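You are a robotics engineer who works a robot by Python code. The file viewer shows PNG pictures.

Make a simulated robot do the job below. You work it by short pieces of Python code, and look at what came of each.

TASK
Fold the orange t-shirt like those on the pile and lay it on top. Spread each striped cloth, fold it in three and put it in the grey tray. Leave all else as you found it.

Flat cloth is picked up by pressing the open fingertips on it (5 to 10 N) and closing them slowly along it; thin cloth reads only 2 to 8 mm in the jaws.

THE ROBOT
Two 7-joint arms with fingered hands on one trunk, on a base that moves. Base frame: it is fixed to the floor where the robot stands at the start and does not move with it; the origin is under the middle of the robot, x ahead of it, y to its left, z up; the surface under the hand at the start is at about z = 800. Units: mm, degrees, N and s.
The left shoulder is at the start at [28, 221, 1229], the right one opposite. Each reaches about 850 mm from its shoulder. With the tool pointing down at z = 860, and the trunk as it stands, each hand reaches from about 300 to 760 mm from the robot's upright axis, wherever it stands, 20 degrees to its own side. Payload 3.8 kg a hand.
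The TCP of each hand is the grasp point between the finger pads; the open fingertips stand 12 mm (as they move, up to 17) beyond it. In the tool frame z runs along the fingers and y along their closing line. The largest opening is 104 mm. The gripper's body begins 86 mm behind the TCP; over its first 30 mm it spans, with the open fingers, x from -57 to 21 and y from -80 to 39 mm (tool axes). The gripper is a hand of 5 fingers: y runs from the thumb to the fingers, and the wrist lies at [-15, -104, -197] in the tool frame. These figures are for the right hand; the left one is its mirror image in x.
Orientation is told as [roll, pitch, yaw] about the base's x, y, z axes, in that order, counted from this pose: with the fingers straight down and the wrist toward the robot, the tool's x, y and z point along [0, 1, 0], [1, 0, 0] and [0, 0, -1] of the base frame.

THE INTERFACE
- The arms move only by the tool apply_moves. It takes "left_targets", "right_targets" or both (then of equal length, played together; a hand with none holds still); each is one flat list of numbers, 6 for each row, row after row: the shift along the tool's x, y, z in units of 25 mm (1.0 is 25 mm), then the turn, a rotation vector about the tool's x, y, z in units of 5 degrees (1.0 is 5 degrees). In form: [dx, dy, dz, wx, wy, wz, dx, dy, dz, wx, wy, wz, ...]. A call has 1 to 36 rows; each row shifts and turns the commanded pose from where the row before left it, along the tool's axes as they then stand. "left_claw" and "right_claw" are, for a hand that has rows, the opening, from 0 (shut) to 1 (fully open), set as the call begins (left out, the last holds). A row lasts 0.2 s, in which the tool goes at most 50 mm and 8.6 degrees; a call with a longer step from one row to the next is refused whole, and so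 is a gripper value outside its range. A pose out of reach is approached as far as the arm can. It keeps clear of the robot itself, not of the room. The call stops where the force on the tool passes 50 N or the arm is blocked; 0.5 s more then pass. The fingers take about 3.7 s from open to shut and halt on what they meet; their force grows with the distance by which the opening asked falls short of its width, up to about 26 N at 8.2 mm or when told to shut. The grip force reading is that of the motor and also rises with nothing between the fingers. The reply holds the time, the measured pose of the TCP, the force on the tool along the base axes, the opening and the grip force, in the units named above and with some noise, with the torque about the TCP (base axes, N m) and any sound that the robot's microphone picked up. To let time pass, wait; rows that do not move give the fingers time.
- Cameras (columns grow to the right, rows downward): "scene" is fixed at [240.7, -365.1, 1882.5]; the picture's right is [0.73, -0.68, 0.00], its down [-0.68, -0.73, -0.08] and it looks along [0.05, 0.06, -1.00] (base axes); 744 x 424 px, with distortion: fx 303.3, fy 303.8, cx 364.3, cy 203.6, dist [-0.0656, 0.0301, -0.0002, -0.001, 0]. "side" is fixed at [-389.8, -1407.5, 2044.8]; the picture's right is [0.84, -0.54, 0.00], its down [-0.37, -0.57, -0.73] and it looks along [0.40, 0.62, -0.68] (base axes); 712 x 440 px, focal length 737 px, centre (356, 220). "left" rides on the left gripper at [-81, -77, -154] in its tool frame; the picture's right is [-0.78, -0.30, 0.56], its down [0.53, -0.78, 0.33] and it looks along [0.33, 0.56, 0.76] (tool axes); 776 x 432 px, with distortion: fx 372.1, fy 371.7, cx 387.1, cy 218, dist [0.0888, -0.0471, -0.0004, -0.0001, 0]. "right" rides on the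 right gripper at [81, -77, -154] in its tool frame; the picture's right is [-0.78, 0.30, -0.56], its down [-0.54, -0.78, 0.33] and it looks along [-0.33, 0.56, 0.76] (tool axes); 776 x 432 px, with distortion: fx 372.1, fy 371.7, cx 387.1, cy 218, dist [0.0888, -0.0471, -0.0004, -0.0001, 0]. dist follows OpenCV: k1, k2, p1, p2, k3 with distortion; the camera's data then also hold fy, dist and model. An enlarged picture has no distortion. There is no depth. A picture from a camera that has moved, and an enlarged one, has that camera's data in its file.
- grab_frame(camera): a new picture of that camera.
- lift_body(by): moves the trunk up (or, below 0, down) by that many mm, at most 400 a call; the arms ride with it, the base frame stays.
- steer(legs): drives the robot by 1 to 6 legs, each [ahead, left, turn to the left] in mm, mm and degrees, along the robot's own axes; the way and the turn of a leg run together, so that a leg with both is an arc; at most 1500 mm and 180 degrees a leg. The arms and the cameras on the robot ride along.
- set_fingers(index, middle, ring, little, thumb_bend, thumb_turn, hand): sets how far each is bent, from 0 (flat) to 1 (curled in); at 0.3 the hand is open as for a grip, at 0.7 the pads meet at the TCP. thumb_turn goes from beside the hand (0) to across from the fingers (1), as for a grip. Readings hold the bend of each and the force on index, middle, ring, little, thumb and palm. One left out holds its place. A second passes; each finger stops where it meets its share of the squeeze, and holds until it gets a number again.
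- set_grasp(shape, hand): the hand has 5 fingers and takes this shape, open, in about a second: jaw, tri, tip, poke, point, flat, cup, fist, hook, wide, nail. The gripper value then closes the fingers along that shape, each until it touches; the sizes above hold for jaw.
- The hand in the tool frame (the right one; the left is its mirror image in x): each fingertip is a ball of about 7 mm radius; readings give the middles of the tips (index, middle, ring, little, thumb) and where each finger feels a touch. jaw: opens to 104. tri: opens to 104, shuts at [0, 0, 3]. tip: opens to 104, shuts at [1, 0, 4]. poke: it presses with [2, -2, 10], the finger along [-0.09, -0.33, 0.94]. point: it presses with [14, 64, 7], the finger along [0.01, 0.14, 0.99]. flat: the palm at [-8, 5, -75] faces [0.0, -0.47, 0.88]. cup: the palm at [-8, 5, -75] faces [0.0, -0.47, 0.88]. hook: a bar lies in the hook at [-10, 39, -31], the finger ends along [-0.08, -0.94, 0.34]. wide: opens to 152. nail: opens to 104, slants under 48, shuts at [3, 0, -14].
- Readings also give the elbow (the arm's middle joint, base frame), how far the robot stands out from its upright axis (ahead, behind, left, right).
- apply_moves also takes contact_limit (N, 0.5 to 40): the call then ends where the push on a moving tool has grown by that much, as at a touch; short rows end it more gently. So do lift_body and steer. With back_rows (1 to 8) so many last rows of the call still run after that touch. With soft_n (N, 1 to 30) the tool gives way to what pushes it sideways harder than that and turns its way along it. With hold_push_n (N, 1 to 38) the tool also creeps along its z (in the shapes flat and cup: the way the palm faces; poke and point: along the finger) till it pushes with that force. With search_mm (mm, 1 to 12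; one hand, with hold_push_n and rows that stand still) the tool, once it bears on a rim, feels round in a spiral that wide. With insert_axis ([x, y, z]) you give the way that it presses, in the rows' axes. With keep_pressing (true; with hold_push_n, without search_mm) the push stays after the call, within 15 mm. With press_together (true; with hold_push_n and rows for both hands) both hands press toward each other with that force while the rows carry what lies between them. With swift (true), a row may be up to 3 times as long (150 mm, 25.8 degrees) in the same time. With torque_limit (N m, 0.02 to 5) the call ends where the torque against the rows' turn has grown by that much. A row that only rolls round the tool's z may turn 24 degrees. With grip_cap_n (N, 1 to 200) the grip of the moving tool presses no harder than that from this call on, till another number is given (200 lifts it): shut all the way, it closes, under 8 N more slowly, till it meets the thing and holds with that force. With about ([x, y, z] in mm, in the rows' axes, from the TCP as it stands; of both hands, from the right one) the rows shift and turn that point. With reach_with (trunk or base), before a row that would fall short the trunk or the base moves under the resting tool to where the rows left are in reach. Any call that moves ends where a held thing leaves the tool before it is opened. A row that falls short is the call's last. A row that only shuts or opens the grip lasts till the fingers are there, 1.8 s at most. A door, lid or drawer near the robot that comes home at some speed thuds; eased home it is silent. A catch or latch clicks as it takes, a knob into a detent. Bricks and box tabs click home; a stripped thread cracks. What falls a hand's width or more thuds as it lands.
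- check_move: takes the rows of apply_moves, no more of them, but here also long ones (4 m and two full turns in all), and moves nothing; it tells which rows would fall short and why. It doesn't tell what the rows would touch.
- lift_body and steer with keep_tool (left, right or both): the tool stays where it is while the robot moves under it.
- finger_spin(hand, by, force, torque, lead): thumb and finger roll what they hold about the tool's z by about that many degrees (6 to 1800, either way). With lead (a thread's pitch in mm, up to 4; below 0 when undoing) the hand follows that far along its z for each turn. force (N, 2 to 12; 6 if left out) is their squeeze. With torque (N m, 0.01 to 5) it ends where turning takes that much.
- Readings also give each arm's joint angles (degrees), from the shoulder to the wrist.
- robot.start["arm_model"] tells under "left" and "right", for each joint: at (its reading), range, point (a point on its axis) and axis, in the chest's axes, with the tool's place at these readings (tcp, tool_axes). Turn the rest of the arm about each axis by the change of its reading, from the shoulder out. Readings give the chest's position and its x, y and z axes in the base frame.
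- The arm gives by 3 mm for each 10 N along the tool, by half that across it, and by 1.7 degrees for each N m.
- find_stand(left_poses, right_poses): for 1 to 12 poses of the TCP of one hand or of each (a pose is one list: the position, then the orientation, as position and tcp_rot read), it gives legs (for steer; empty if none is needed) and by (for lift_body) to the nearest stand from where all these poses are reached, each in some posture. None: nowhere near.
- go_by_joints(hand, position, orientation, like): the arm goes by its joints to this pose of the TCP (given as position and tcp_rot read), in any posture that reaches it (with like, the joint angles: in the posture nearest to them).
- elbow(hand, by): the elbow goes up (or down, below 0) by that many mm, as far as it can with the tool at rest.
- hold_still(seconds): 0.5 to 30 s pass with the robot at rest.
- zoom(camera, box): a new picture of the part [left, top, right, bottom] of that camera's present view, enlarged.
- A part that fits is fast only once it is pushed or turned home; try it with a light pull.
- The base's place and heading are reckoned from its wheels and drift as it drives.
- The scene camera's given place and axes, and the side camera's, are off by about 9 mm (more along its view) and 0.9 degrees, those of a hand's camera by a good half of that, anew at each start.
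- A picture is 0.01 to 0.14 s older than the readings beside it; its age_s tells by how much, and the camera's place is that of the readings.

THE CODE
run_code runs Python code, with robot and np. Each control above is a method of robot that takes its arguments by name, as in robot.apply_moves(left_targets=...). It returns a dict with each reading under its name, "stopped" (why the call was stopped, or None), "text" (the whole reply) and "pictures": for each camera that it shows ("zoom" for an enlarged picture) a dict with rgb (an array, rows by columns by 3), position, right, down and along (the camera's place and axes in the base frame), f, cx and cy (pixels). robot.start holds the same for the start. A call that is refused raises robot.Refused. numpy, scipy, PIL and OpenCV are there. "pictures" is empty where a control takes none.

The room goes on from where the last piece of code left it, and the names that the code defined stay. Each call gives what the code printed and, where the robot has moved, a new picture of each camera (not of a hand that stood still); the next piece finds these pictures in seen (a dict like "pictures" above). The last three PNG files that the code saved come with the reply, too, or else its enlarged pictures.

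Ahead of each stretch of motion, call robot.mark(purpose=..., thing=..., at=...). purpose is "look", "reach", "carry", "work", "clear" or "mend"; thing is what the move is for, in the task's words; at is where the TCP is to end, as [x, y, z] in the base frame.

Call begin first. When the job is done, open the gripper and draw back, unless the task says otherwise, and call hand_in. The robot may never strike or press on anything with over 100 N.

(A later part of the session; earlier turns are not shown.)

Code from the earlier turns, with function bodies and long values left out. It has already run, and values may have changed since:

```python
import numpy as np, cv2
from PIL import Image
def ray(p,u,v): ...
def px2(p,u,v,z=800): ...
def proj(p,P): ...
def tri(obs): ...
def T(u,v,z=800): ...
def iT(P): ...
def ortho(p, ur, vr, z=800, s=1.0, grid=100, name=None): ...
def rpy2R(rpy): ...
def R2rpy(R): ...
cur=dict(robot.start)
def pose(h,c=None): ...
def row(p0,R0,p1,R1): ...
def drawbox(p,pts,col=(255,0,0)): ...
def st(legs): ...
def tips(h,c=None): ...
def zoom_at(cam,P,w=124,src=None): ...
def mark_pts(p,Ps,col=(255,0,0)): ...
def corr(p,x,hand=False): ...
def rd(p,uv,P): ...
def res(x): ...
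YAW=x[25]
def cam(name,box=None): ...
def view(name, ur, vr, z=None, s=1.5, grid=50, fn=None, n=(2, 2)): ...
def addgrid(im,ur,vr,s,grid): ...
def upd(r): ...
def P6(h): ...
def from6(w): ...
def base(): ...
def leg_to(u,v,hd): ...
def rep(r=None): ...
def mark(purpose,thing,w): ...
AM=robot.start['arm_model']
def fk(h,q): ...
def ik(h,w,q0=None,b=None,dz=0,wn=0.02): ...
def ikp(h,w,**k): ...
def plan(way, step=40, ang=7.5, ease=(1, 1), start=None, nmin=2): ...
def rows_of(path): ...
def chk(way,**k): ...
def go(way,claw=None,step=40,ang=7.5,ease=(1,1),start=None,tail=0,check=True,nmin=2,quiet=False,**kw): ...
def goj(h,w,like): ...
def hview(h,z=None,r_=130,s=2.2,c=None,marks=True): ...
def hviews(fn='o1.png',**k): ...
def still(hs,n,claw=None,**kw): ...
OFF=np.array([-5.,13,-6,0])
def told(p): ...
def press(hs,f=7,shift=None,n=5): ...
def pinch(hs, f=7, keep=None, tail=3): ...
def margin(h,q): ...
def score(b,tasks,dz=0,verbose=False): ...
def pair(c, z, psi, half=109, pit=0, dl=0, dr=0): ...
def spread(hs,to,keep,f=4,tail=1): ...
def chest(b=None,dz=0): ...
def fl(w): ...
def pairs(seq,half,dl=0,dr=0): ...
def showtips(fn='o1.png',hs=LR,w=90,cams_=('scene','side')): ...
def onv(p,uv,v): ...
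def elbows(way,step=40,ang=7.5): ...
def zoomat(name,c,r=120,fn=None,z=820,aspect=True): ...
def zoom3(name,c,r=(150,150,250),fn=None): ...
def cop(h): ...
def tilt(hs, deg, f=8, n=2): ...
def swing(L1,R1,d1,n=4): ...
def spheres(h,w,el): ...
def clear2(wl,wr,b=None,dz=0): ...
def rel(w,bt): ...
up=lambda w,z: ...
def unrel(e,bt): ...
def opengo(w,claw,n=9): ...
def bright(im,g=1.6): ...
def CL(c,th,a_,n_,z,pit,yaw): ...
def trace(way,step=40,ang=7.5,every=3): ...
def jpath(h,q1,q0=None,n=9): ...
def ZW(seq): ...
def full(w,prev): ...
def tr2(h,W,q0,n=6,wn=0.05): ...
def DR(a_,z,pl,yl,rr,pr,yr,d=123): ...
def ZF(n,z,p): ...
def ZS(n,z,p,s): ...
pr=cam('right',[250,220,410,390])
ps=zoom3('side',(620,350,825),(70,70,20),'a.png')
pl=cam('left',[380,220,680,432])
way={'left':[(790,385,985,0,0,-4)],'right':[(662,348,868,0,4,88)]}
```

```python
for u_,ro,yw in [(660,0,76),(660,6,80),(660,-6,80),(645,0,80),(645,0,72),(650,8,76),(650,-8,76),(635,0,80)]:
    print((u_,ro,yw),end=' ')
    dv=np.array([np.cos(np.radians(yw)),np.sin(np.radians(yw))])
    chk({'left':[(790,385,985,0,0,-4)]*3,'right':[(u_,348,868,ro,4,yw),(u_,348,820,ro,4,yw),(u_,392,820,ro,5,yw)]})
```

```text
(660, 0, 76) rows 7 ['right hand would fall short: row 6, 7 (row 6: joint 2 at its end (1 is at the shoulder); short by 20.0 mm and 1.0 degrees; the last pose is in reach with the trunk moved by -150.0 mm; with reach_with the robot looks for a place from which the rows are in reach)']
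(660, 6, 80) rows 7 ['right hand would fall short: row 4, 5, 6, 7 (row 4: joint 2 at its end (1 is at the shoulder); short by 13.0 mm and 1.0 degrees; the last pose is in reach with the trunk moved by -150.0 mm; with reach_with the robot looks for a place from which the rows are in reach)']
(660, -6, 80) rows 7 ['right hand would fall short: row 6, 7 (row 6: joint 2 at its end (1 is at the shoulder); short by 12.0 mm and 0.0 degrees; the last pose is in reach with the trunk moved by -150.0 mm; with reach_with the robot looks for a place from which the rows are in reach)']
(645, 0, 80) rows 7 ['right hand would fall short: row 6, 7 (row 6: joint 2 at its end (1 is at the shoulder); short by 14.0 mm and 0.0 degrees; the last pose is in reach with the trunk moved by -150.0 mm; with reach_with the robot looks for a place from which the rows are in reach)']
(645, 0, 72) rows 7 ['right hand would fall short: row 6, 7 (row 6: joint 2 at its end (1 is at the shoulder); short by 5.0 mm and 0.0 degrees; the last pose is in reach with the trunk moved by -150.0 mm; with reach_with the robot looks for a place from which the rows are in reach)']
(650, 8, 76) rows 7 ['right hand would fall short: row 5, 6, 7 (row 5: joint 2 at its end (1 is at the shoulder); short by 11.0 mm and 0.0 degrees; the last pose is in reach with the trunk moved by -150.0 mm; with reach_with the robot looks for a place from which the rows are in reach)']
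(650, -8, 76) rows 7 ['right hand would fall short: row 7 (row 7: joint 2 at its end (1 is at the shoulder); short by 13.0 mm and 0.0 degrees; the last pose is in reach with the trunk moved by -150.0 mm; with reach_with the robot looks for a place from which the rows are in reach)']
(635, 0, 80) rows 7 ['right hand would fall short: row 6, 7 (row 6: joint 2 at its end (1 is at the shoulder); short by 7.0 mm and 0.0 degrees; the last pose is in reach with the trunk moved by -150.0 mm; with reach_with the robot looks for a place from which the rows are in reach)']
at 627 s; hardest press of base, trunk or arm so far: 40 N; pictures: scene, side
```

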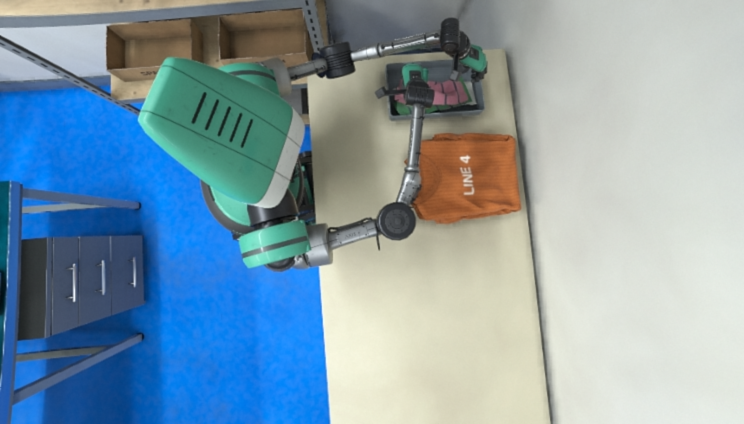

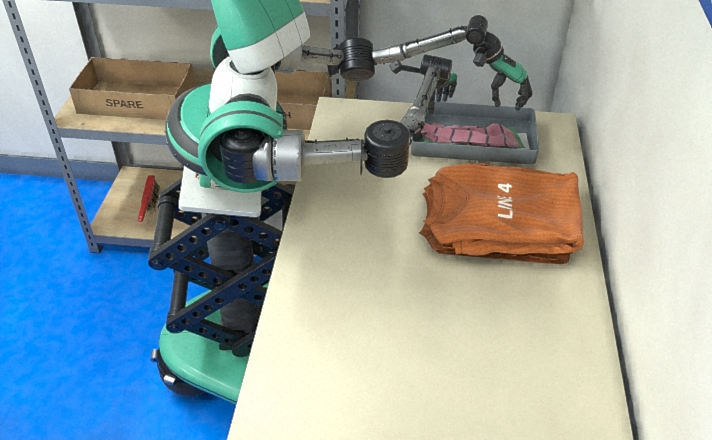

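```python
for b_ in [(103.2,37.8,12.2),(103.2,37.8,20),(103.2,37.8,23),(103.2,57.8,20)]:
    print(b_)
    for w_ in [(662,348,820,0,4,88),(662,395,820,0,5,88),(662,395,820,0,5,82)]:
        q,e,el=ik('right',w_,q0=np.array(cur['right_joint angles'],float),b=b_,wn=0.05);print('  R',w_,q.round().astype(int).tolist(),el.round().tolist(),round(e,1))
    for w_ in [(780,346,927,0,0,-4),(790,385,985,0,0,-4),(770,400,1000,0,0,0)]:
        q,e,el=ik('left',w_,q0=np.array(cur['left_joint angles'],float),b=b_,wn=0.05);print('  L',w_,q.round().astype(int).tolist(),el.round().tolist(),round(e,1))
print([j['range'] for j in AM['right']['joints']] if 'joints' in AM['right'] else AM['right'].keys())
print({k:v for k,v in cur.items() if 'stands' in k or 'out' in k})
print(robot.find_stand(right_poses=[list(T(662,348,820))+[0,4,88+YAW],list(T(662,400,820))+[0,5,88+YAW]])['text'])
```

```text
(103.2, 37.8, 12.2)
  R (662, 348, 820, 0, 4, 88) [92, -23, -88, 13, 106, -57, -47] [430.0, 27.0, 1066.0] 5.7
  R (662, 395, 820, 0, 5, 88) [92, -23, -90, 19, 103, -50, -41] [429.0, 27.0, 1063.0] 29.2
  R (662, 395, 820, 0, 5, 82) [92, -23, -90, 20, 100, -49, -32] [429.0, 27.0, 1062.0] 25.2
  L (780, 346, 927, 0, 0, -4) [77, 15, -31, 59, 37, -78, 2] [369.0, 384.0, 1009.0] 0.0
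  L (790, 385, 985, 0, 0, -4) [87, 14, -29, 47, 39, -79, -5] [382.0, 384.0, 1060.0] 0.0
  L (770, 400, 1000, 0, 0, 0) [84, 18, -28, 56, 37, -84, 1] [372.0, 401.0, 1049.0] 0.0
(103.2, 37.8, 20)
  R (662, 348, 820, 0, 4, 88) [92, -1, -89, 41, 100, -55, -32] [497.0, -18.0, 1061.0] 0.0
  R (662, 395, 820, 0, 5, 88) [92, -20, -87, 11, 104, -56, -44] [440.0, 61.0, 1066.0] 8.6
  R (662, 395, 820, 0, 5, 82) [92, -20, -87, 12, 101, -55, -36] [439.0, 62.0, 1067.0] 4.3
  L (780, 346, 927, 0, 0, -4) [84, 2, -34, 42, 37, -71, -3] [358.0, 359.0, 1044.0] 0.0
  L (790, 385, 985, 0, 0, -4) [100, -2, -31, 17, 41, -68, -13] [369.0, 342.0, 1127.0] 0.3
  L (770, 400, 1000, 0, 0, 0) [93, 5, -31, 38, 38, -77, -4] [358.0, 376.0, 1087.0] 0.0
(103.2, 37.8, 23)
  R (662, 348, 820, 0, 4, 88) [93, 6, -90, 49, 99, -54, -27] [515.0, -29.0, 1062.0] 0.0
  R (662, 395, 820, 0, 5, 88) [93, -16, -87, 14, 104, -58, -42] [453.0, 64.0, 1066.0] 1.2
  R (662, 395, 820, 0, 5, 82) [93, -10, -89, 26, 98, -55, -28] [473.0, 42.0, 1064.0] 0.1
  L (780, 346, 927, 0, 0, -4) [89, -4, -35, 32, 37, -68, -6] [354.0, 345.0, 1065.0] 0.1
  L (790, 385, 985, 0, 0, -4) [103, -7, -32, 11, 42, -64, -15] [358.0, 331.0, 1138.0] 7.2
  L (770, 400, 1000, 0, 0, 0) [98, -2, -32, 26, 39, -72, -7] [352.0, 358.0, 1114.0] 0.1
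(103.2, 57.8, 20)
  R (662, 348, 820, 0, 4, 88) [93, 5, -90, 50, 99, -54, -29] [509.0, -26.0, 1061.0] 0.0
  R (662, 395, 820, 0, 5, 88) [92, -15, -87, 18, 104, -58, -41] [457.0, 63.0, 1065.0] 0.3
  R (662, 395, 820, 0, 5, 82) [92, -10, -89, 29, 98, -55, -28] [473.0, 42.0, 1063.0] 0.1
  L (780, 346, 927, 0, 0, -4) [84, 1, -35, 44, 35, -72, 0] [359.0, 373.0, 1040.0] 0.0
  L (790, 385, 985, 0, 0, -4) [97, -2, -32, 25, 39, -71, -9] [369.0, 364.0, 1109.0] 0.1
  L (770, 400, 1000, 0, 0, 0) [91, 4, -32, 41, 37, -78, -1] [359.0, 392.0, 1080.0] 0.0
dict_keys(['at', 'range', 'point', 'axis', 'slides', 'tcp', 'tool_axes'])
{'stands out': [800.0, 350.0, 360.0, 310.0], "left joints allow a turn about the tool's z of": [40.0, -50.0], "right joints allow a turn about the tool's z of": [100.0, -50.0], 'right hand out of reach, approached as far as the arm can': 'row 3 (row 3: the arm would meet the other arm; short by 3.0 mm and 5.0 degrees)'}
legs: [[0.0, 150.0, 0.0], [0.0, 0.0, 30.0]]
by: 0.0
at 627 s; hardest press of base, trunk or arm so far: 40 N; pictures: scene, side
```

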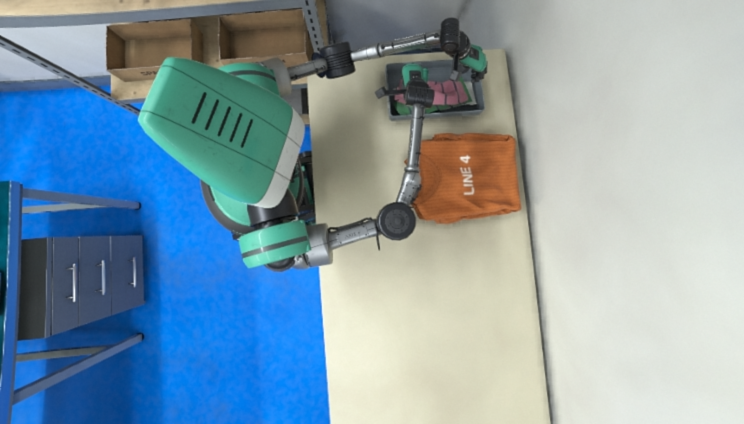

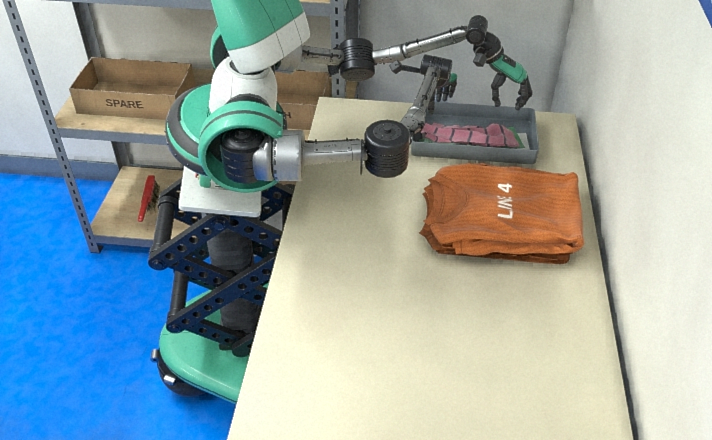

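```python
for b_ in [(103.2,88,12.2),(103.2,98,13),(103.2,108,12.2)]:
    print(b_)
    for w_ in [(662,348,820,0,4,86),(662,395,820,0,5,86),(655,395,820,0,5,82)]:
        q,e,el=ik('right',w_,q0=np.array(cur['right_joint angles'],float),b=b_,wn=0.05);print('  R',w_,q.round().astype(int).tolist(),el.round().tolist(),round(e,1))
    for w_ in [(780,346,927,0,0,-4),(800,385,985,0,0,-4),(815,400,1000,0,0,0),(800,360,1020,0,0,0),(790,420,1020,0,-10,10)]:
        q,e,el=ik('left',w_,q0=np.array(cur['left_joint angles'],float),b=b_,wn=0.05);print('  L',w_,q.round().astype(int).tolist(),el.round().tolist(),round(e,1),clear2(w_,(662,370,820,0,5,86),b=b_)['gap'])
Image.fromarray(cam('side',[60,40,420,420])['rgb']).save('a.png')
Image.fromarray(cam('scene',[100,0,400,280])['rgb']).save('b.png')
```

```text
(103.2, 88, 12.2)
  R (662, 348, 820, 0, 4, 86) [92, -3, -90, 44, 100, -55, -32] [482.0, -11.0, 1060.0] 0.0
  R (662, 395, 820, 0, 5, 86) [92, -23, -88, 13, 105, -58, -44] [430.0, 77.0, 1066.0] 4.2
  R (655, 395, 820, 0, 5, 82) [92, -18, -89, 23, 100, -56, -34] [444.0, 59.0, 1064.0] 0.2
  L (780, 346, 927, 0, 0, -4) [76, 11, -33, 62, 34, -79, 8] [374.0, 416.0, 1004.0] 0.0 -20
  L (800, 385, 985, 0, 0, -4) [87, 10, -31, 47, 36, -79, 0] [391.0, 412.0, 1060.0] 0.0 43
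  L (815, 400, 1000, 0, 0, 0) [94, 7, -31, 35, 34, -76, 0] [399.0, 398.0, 1093.0] 0.0 67
  L (800, 360, 1020, 0, 0, 0) [91, 7, -31, 47, 33, -82, 7] [398.0, 397.0, 1078.0] 0.0 48
  L (790, 420, 1020, 0, -10, 10) [80, 16, -29, 66, 26, -80, 17] [371.0, 442.0, 1028.0] 0.0 59
(103.2, 98, 13)
  R (662, 348, 820, 0, 4, 86) [92, 2, -90, 50, 99, -55, -30] [491.0, -17.0, 1060.0] 0.0
  R (662, 395, 820, 0, 5, 86) [92, -16, -88, 23, 103, -58, -40] [451.0, 65.0, 1064.0] 0.2
  R (655, 395, 820, 0, 5, 82) [92, -11, -89, 35, 98, -55, -28] [465.0, 42.0, 1062.0] 0.1
  L (780, 346, 927, 0, 0, -4) [76, 9, -34, 61, 33, -79, 8] [374.0, 420.0, 1006.0] 0.0 -20
  L (800, 385, 985, 0, 0, -4) [88, 8, -31, 46, 36, -79, 1] [390.0, 416.0, 1062.0] 0.0 43
  L (815, 400, 1000, 0, 0, 0) [94, 5, -31, 34, 34, -75, 1] [397.0, 402.0, 1096.0] 0.0 67
  L (800, 360, 1020, 0, 0, 0) [92, 5, -32, 46, 32, -82, 7] [397.0, 401.0, 1081.0] 0.0 48
  L (790, 420, 1020, 0, -10, 10) [81, 14, -30, 66, 26, -80, 18] [371.0, 447.0, 1029.0] 0.0 59
(103.2, 108, 12.2)
  R (662, 348, 820, 0, 4, 86) [92, 2, -90, 52, 99, -55, -30] [491.0, -17.0, 1060.0] 0.0
  R (662, 395, 820, 0, 5, 86) [92, -14, -89, 28, 102, -58, -38] [457.0, 59.0, 1063.0] 0.1
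  R (655, 395, 820, 0, 5, 82) [92, -9, -90, 38, 97, -55, -27] [468.0, 40.0, 1062.0] 0.0
  L (780, 346, 927, 0, 0, -4) [76, 10, -34, 62, 32, -79, 10] [377.0, 428.0, 1003.0] 0.0 -20
  L (800, 385, 985, 0, 0, -4) [87, 8, -31, 49, 35, -80, 2] [393.0, 425.0, 1057.0] 0.0 43
  L (815, 400, 1000, 0, 0, 0) [93, 6, -31, 38, 33, -77, 3] [400.0, 413.0, 1088.0] 0.0 67
  L (800, 360, 1020, 0, 0, 0) [91, 5, -32, 48, 32, -83, 9] [400.0, 409.0, 1076.0] 0.0 48
  L (790, 420, 1020, 0, -10, 10) [80, 15, -30, 68, 25, -81, 19] [374.0, 455.0, 1026.0] 0.0 59
at 627 s; hardest press of base, trunk or arm so far: 40 N; pictures: a.png, b.png
```

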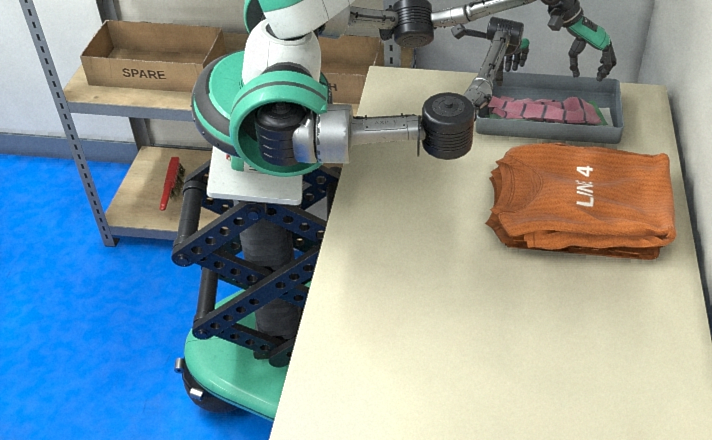

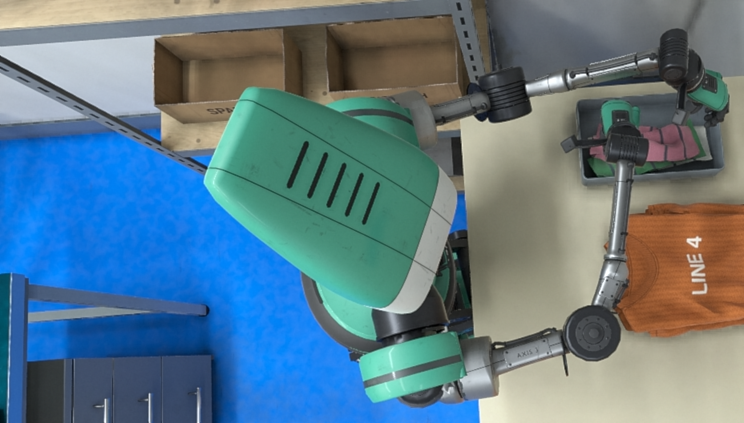

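```python
print(clear2((808,345,1005,0,0,0),(658,288,890,0,4,86)))
way={'left':[(808,345,1005,0,0,0)],'right':[(658,288,890,0,4,86)]}
elbows(way)
if chk(way):
    mark('mend','pink striped cloth',(658,348,890))
    r=go(way,claw={'right':0.3},check=False,quiet=True)
    if not r['stopped']:
        r=upd(robot.steer(legs=[leg_to(103.2,98,12.2)]))
    rep(r)
    pr=cam('right',[200,180,520,432]);Image.fromarray(bright(pr['rgb'],1.3)).save('b.png')
    ps=zoom3('side',(700,350,830),(170,90,40),'a.png')
```

```text
{'mL': 20, 'mR': 14, 'gap': 30, 'ij': (6, 4), 'eL': [399.0, 341.0, 1077.0], 'eR': [460.0, -44.0, 1006.0]}
left elbow v max 382.0 v min 354.0 z min 1016.0 last [396.0, 354.0, 1084.0]
right elbow v max -83.0 v min -108.0 z min 1093.0 last [493.0, -83.0, 1093.0]
rows 5 ['every row is in reach']
stopped: None | t 630.5 []
left [808.0, 404.5, 1004.3, -0.1, 0.0, 0.0] F [0.1, -0.2, -0.1] w 37.3 g 0.0 ff [0.1, 0.1, 0.1, 0.0, 0.0, 0.0] q [92, 8, -31, 40, 34, -78, 2] el [396.0, 414.0, 1084.0]
right [657.4, 347.6, 889.7, 0.1, 4.1, 86.0] F [-0.6, -0.2, -0.3] w 31.0 g 0.0 ff [0.0, 0.0, 0.0, 0.0, 0.1, 0.1] q [98, 2, -85, 53, 98, -61, -26] el [492.0, -22.0, 1089.0]
base [101.4, 96.6, 12.4] chest [126.0, 102.0, 1112.0] tilt 11.0
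at 631 s; hardest press of base, trunk or arm so far: 40 N; pictures: scene, right, left, side, b.png, a.png
```

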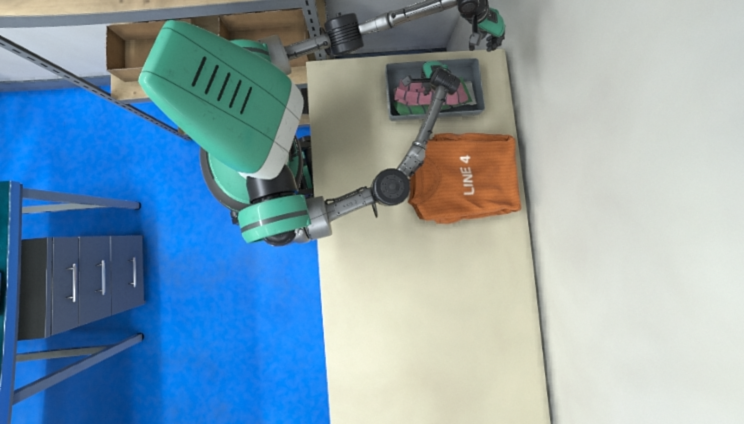

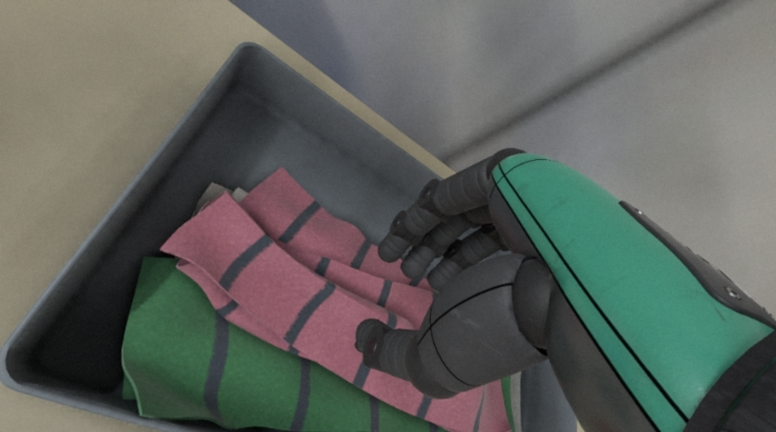

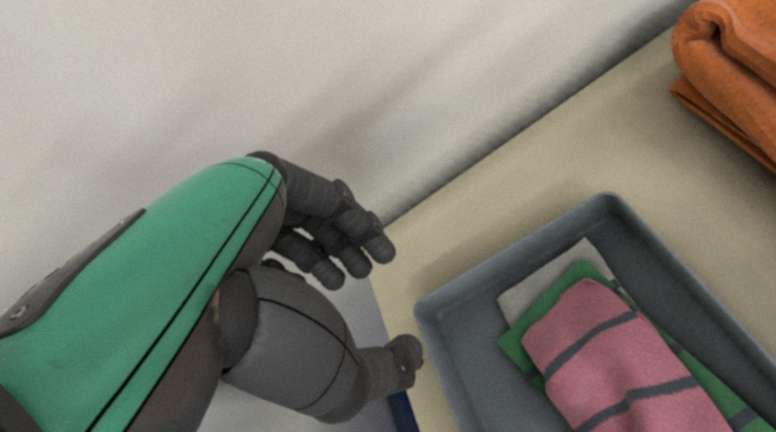

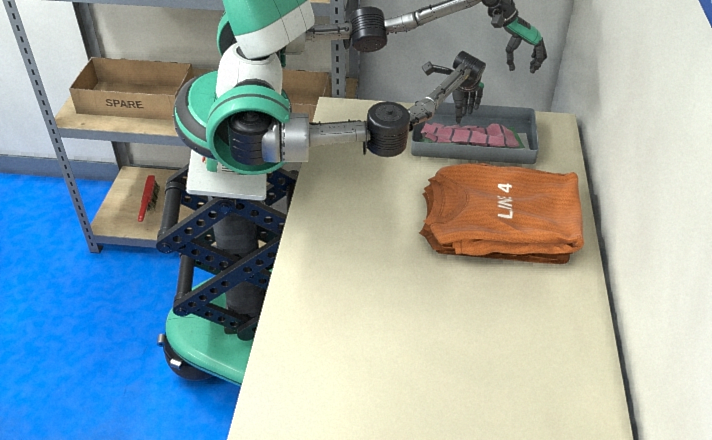

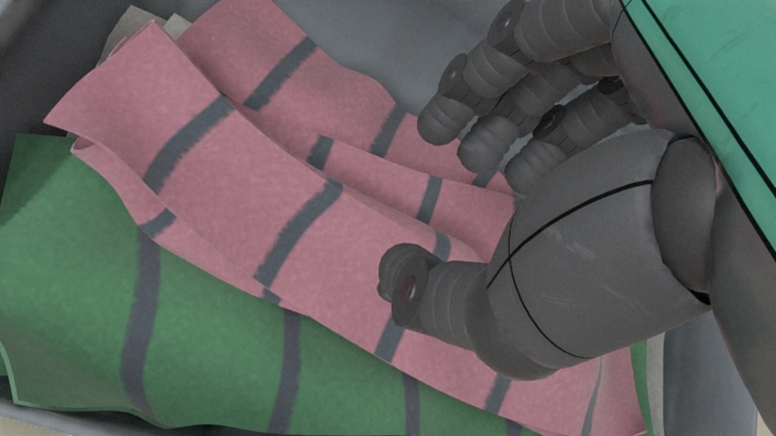

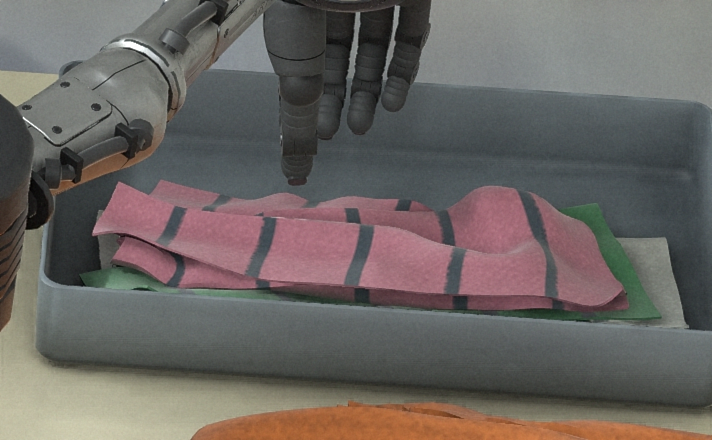

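```python
view('scene',(540,760),(240,440),z=820,s=3.5,fn='c.png',n=(1,1),grid=20)
ims_=[]
for z_ in (815,825):
    im=ortho(pr,(560,740),(280,440),z_,3.2,grid=0);im=addgrid(bright(im,1.2),(560,740),(280,440),3.2,20)
    for i,t in enumerate(tips('right')):
        q=iT(t);cv2.circle(im,(int((440-q[1])*3.2),int((740-q[0])*3.2)),int(7*3.2),(255,0,255) if i==4 else (0,255,0),1)
    ims_.append(im)
Image.fromarray(np.hstack(ims_)).save('b.png')
print([iT(t).round(1).tolist() for t in tips('right')])
```

```text
[[652.8, 370.6, 884.3], [669.4, 369.5, 884.8], [685.9, 368.2, 888.0], [701.6, 369.5, 900.1], [656.1, 323.7, 887.8]]
at 631 s; hardest press of base, trunk or arm so far: 40 N; pictures: c.png, b.png
```

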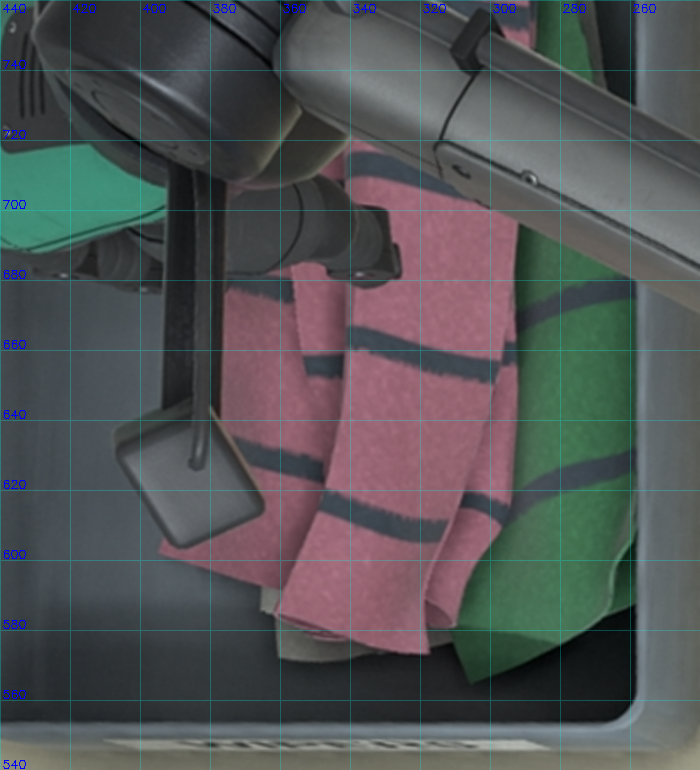

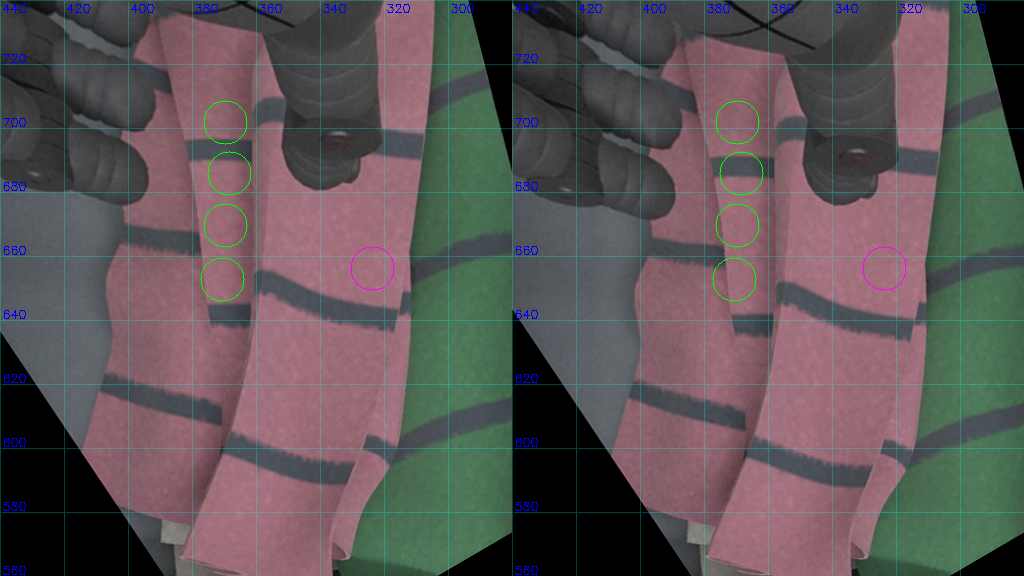

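```python
print(chk({'right':[(666,346,830,0,4,87),(666,346,818,0,4,87),(666,392,818,0,5,87)]}))
r=go({'right':[(666,346,826,0,4,87)]},quiet=True)
r=press(['right'],8,n=5)
r=still(['right'],2,hold_push_n=8)
rep(r);print(cop('right'),cur['right_mean force'],cur['right_fingertips'])
print([iT(t).round(1).tolist() for t in tips('right')])
pr=cam('right',[200,150,520,432]);Image.fromarray(bright(pr['rgb'],1.3)).save('b.png')
ps=zoom3('side',(700,350,830),(170,90,40),'a.png')
```

```text
rows 5 ['every row is in reach']
True
rows 4 ['every row is in reach']
stopped: None | t 633.8 []
left [807.2, 405.0, 1004.7, -0.1, -0.1, 0.0] F [0.3, 0.1, -0.3] w 37.3 g 0.0 ff [0.0, 0.1, 0.1, 0.0, 0.0, 0.0] q [92, 8, -31, 40, 34, -78, 2] el [396.0, 414.0, 1084.0]
right [666.1, 346.2, 820.4, -0.1, 3.8, 86.8] F [-1.0, -0.7, 7.6] w 31.4 g 0.0 ff [0.0, 0.1, 0.1, 0.1, 0.0, 0.0] q [90, -1, -85, 46, 96, -57, -33] el [484.0, -12.0, 1052.0]
base [101.3, 96.5, 12.4] chest [125.0, 102.0, 1112.0] tilt 10.9
[-14.9  33.7  -7.5] [-0.68, -0.73, 7.1] [[6.1, 23.0, 4.4], [-10.7, 22.1, 3.4], [-27.0, 22.5, 0.0], [-42.6, 24.1, -12.2], [0.4, -24.2, 2.8]]
[[661.3, 369.1, 814.5], [678.0, 367.4, 815.6], [694.3, 367.1, 819.0], [710.0, 368.7, 831.1], [664.4, 321.9, 819.2]]
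at 634 s; hardest press of base, trunk or arm so far: 40 N; pictures: scene, right, side, b.png, a.png
```

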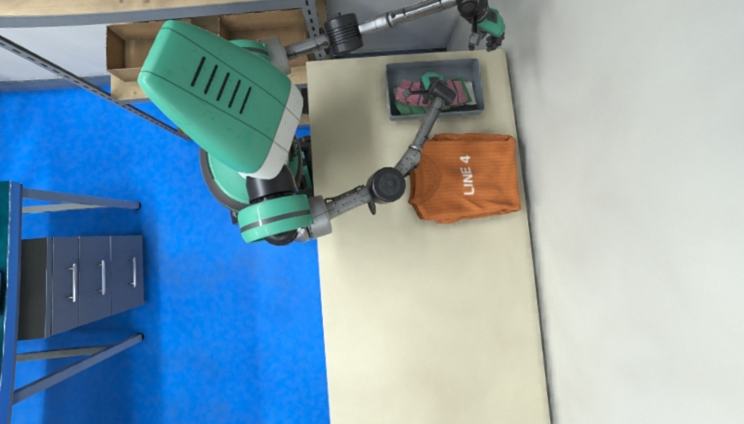

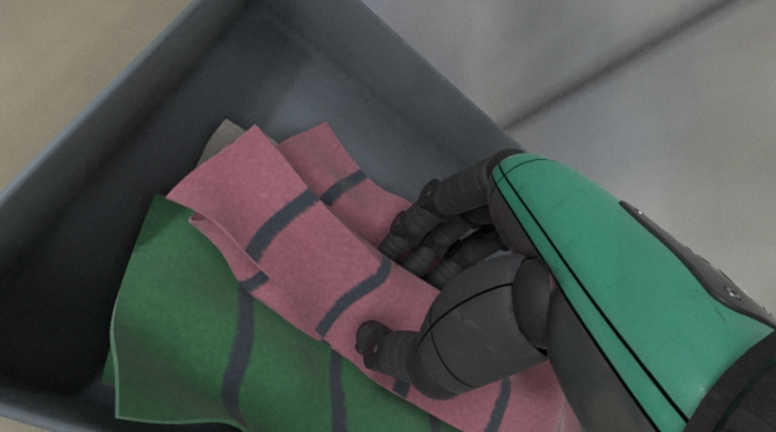

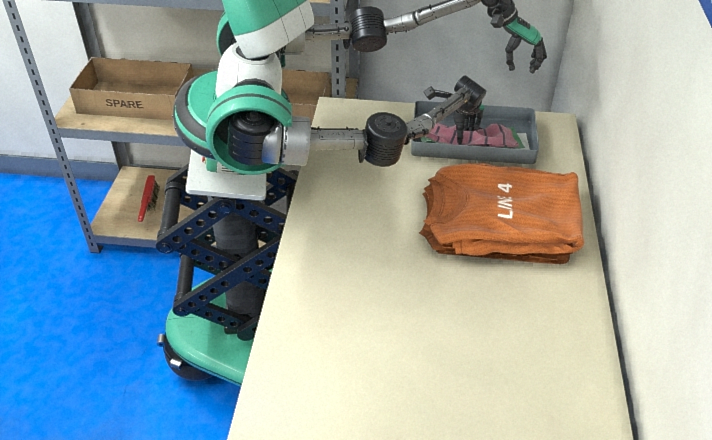

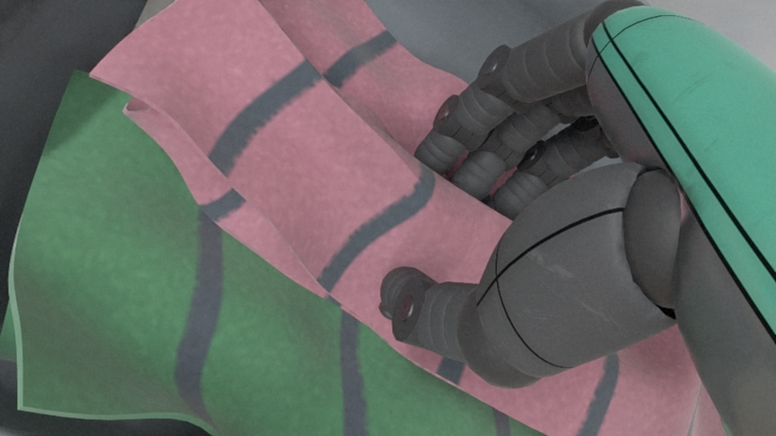

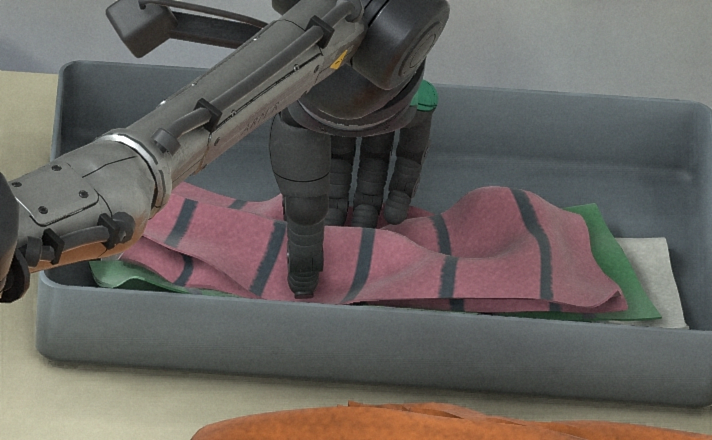

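```python
p=P6('right')
r=go({'right':[(p[0],p[1]+15,p[2],0,2.2,87)]},nmin=3,ease=(0,0),check=False,quiet=True,tail=3,hold_push_n=8)
rep(r);print(cop('right'),cur['right_mean force'],cur['right_fingertips'])
print([iT(t).round(1).tolist() for t in tips('right')])
pr=cam('right',[100,100,520,432]);Image.fromarray(bright(pr['rgb'],1.3)).save('b.png')
ps=zoom3('side',(700,350,830),(170,90,40),'a.png')
```

```text
stopped: None | t 635.4 []
left [807.2, 404.3, 1005.1, 0.0, -0.1, 0.0] F [0.3, -0.1, -0.5] w 37.3 g 0.1 ff [0.0, 0.1, 0.1, 0.0, 0.1, 0.0] q [92, 8, -31, 40, 34, -78, 2] el [396.0, 414.0, 1084.0]
right [666.7, 360.1, 819.3, -0.1, 2.2, 87.0] F [-2.0, -2.3, 8.8] w 31.4 g 0.2 ff [0.0, 0.0, 0.0, 0.0, 0.0, 0.1] q [89, -4, -84, 42, 97, -56, -36] el [478.0, 2.0, 1049.0]
base [101.3, 96.5, 12.4] chest [125.0, 102.0, 1112.0] tilt 10.9
[-14.1  15.7  -8.7] [-2.0, -2.34, 8.13] [[6.1, 23.0, 4.4], [-10.7, 22.1, 3.4], [-27.0, 22.5, 0.0], [-42.6, 24.1, -12.2], [0.4, -24.2, 2.8]]
[[661.8, 383.2, 814.0], [678.6, 381.5, 815.1], [694.9, 381.2, 818.5], [710.5, 382.4, 830.6], [665.1, 335.9, 817.4]]
at 636 s; hardest press of base, trunk or arm so far: 40 N; pictures: scene, right, side, b.png, a.png
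```

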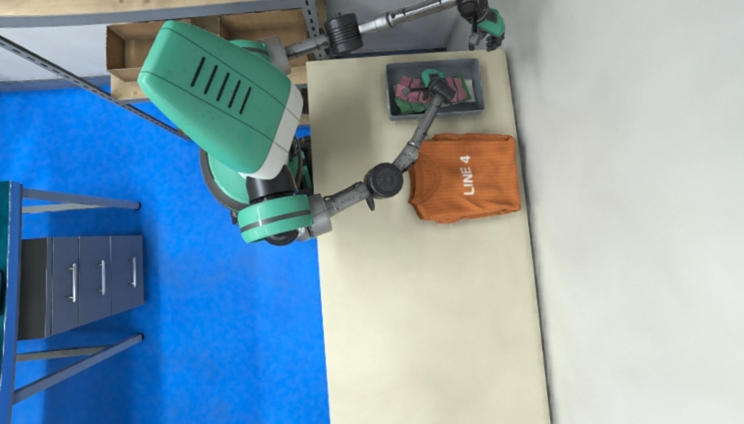

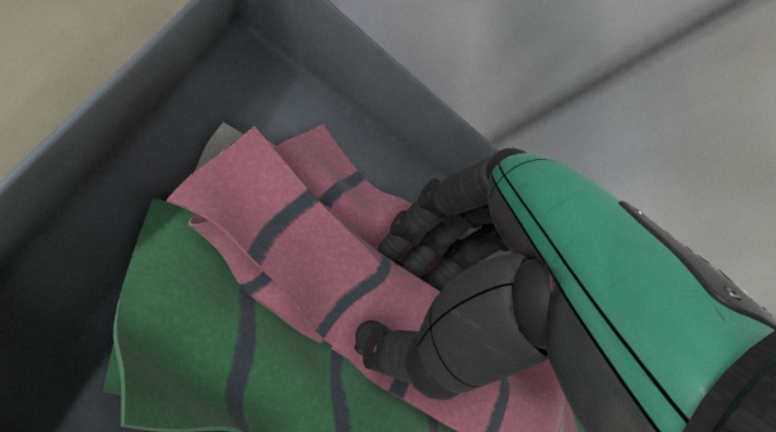

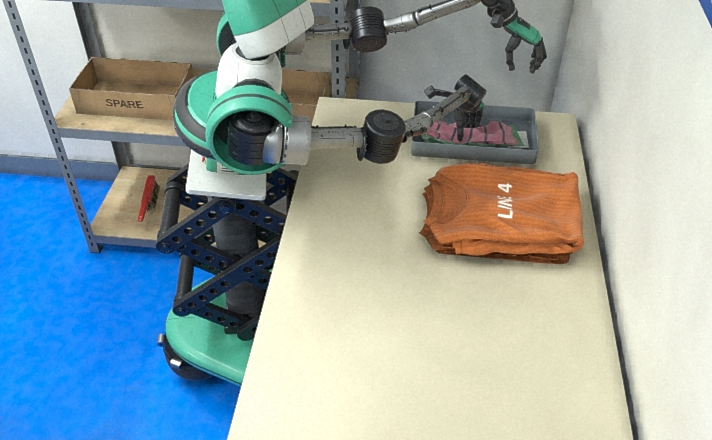

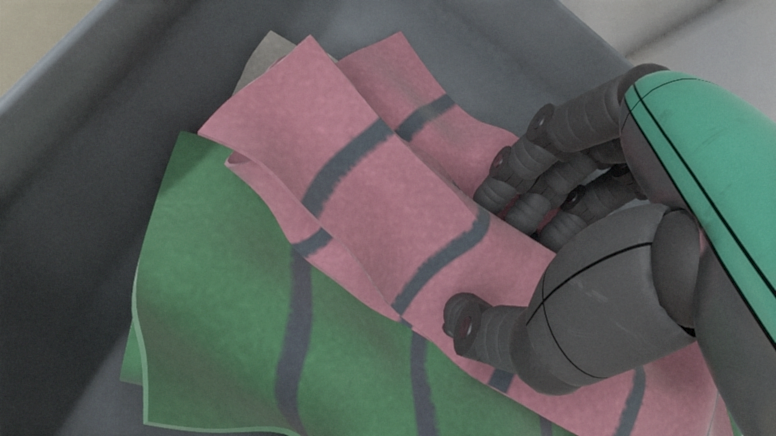

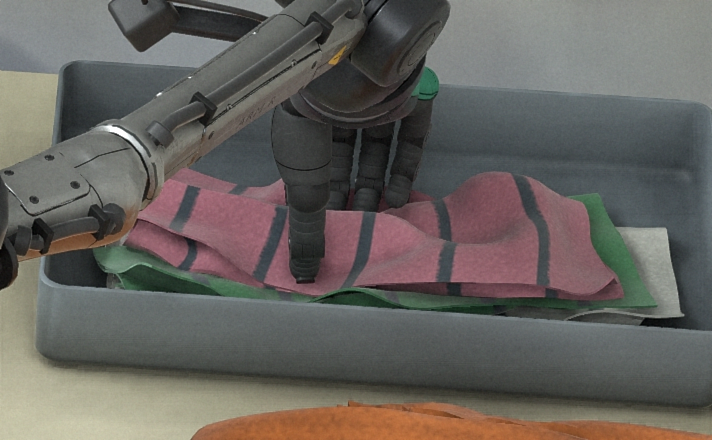

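```python
p=P6('right')
r=go({'right':[(p[0],p[1]+11,p[2],0,4.0,87)]},claw={'right':0.47},nmin=3,ease=(0,0),check=False,quiet=True,tail=3,hold_push_n=8)
rep(r);print(cop('right'),cur['right_mean force'],cur['right_fingertips'])
print([iT(t).round(1).tolist() for t in tips('right')])
pr=cam('right',[100,100,520,432]);Image.fromarray(bright(pr['rgb'],1.3)).save('b.png')
ps=zoom3('side',(700,350,830),(170,90,40),'a.png')
```

```text
stopped: None | t 637.3 []
left [807.2, 405.4, 1004.9, -0.1, -0.1, 0.0] F [0.4, 0.1, -0.4] w 37.3 g 0.1 ff [0.1, 0.0, 0.0, 0.0, 0.0, 0.1] q [92, 8, -31, 40, 34, -78, 2] el [396.0, 414.0, 1084.0]
right [665.9, 374.1, 817.9, -0.2, 3.6, 86.9] F [0.7, 1.3, 7.3] w 34.3 g 1.5 ff [0.0, 0.0, 0.0, 0.1, 0.0, 0.0] q [90, -9, -84, 34, 97, -58, -38] el [467.0, 28.0, 1053.0]
base [101.4, 96.6, 12.4] chest [125.0, 102.0, 1112.0] tilt 10.9
[-13.4  42.9  -7.4] [0.13, 0.13, 6.84] [[6.4, 21.4, 2.4], [-10.9, 27.0, 2.8], [-26.5, 22.2, 0.5], [-43.3, 23.7, -11.4], [-0.4, -18.7, 2.1]]
[[660.7, 395.6, 814.1], [678.2, 400.2, 813.4], [693.6, 394.8, 816.1], [710.4, 396.1, 827.9], [665.3, 355.3, 817.0]]
at 638 s; hardest press of base, trunk or arm so far: 40 N; pictures: scene, right, side, b.png, a.png
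```

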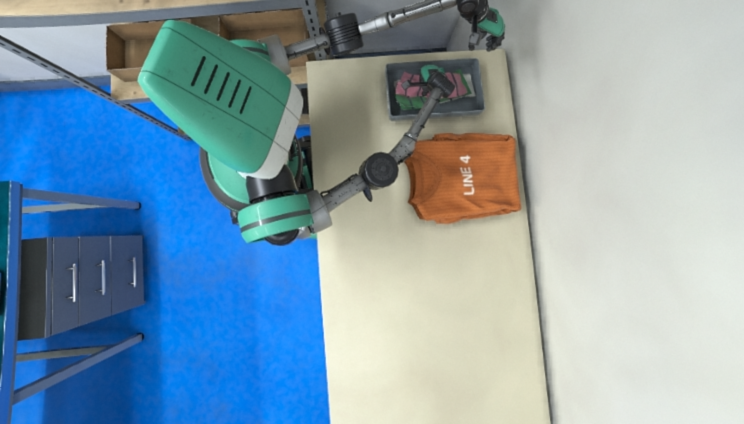

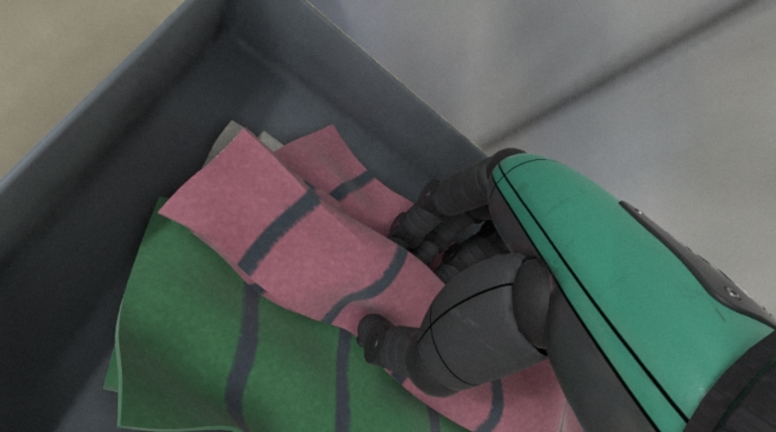

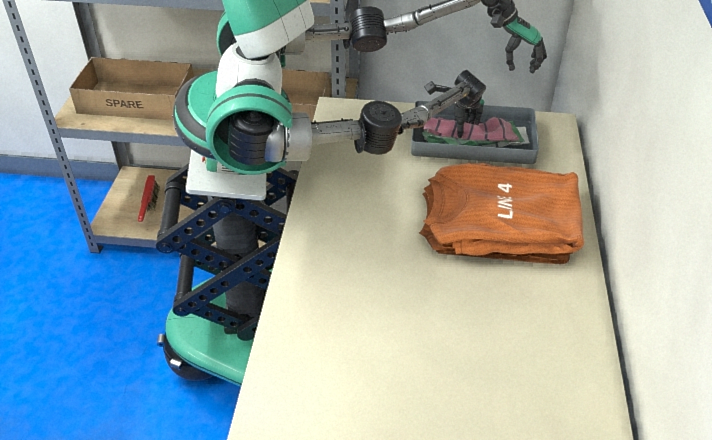

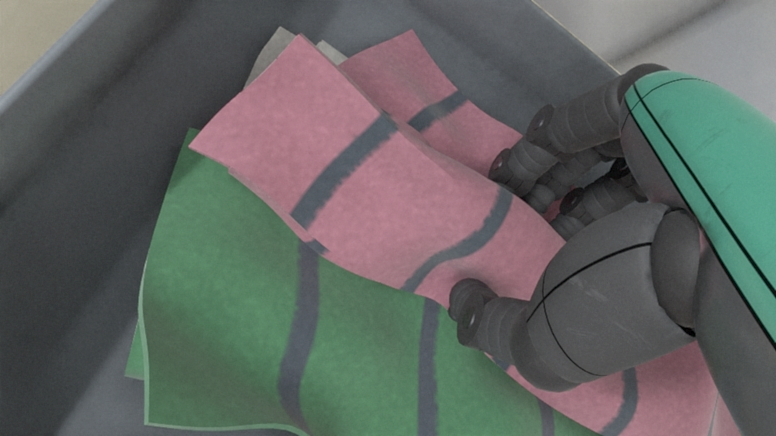

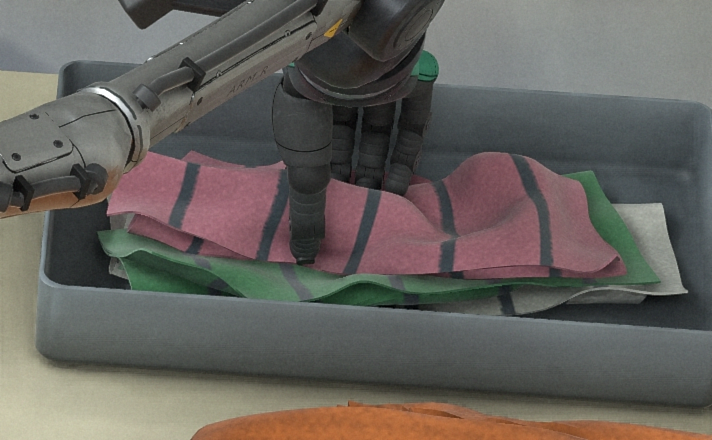

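```python
p=P6('right')
r=go({'right':[(p[0],p[1]+1,p[2],0,3.0,87)]},claw={'right':0.6},nmin=2,ease=(0,0),check=False,quiet=True,tail=5,hold_push_n=3)
rep(r);print(cop('right'),cur['right_mean force'],cur['right_fingertips'])
print([iT(t).round(1).tolist() for t in tips('right')])
pr=cam('right',[100,100,520,432]);Image.fromarray(bright(pr['rgb'],1.3)).save('b.png')
ps=zoom3('side',(700,350,830),(170,90,40),'a.png')
view('scene',(520,900),(220,480),z=815,s=2.4,fn='c.png',n=(2,1),grid=20)
```

```text
stopped: None | t 639.6 []
left [807.8, 405.0, 1004.8, -0.1, -0.1, 0.0] F [0.0, -0.1, -0.5] w 37.3 g 0.1 ff [0.1, 0.0, 0.1, 0.0, 0.0, 0.0] q [92, 8, -31, 40, 34, -78, 2] el [396.0, 414.0, 1084.0]
right [667.2, 373.2, 820.9, 0.0, 3.1, 86.8] F [-0.6, -1.6, 6.0] w 64.0 g 0.0 ff [0.0, 0.1, 0.0, 0.1, 0.1, 0.0] q [90, -9, -83, 35, 97, -58, -38] el [469.0, 26.0, 1054.0]
base [101.4, 96.6, 12.4] chest [125.0, 102.0, 1112.0] tilt 10.9
[-21.9  68.2  -5.9] [-1.61, -1.89, 7.35] [[6.1, 38.8, 4.5], [-11.8, 40.0, 5.4], [-28.1, 39.3, 0.8], [-43.1, 40.9, -11.3], [-0.1, -39.9, 2.4]]
[[663.2, 411.9, 814.3], [681.1, 412.1, 813.3], [697.4, 410.8, 818.0], [712.5, 412.2, 830.0], [665.1, 333.2, 820.7]]
at 640 s; hardest press of base, trunk or arm so far: 40 N; pictures: scene, right, side, b.png, a.png, c.png
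```

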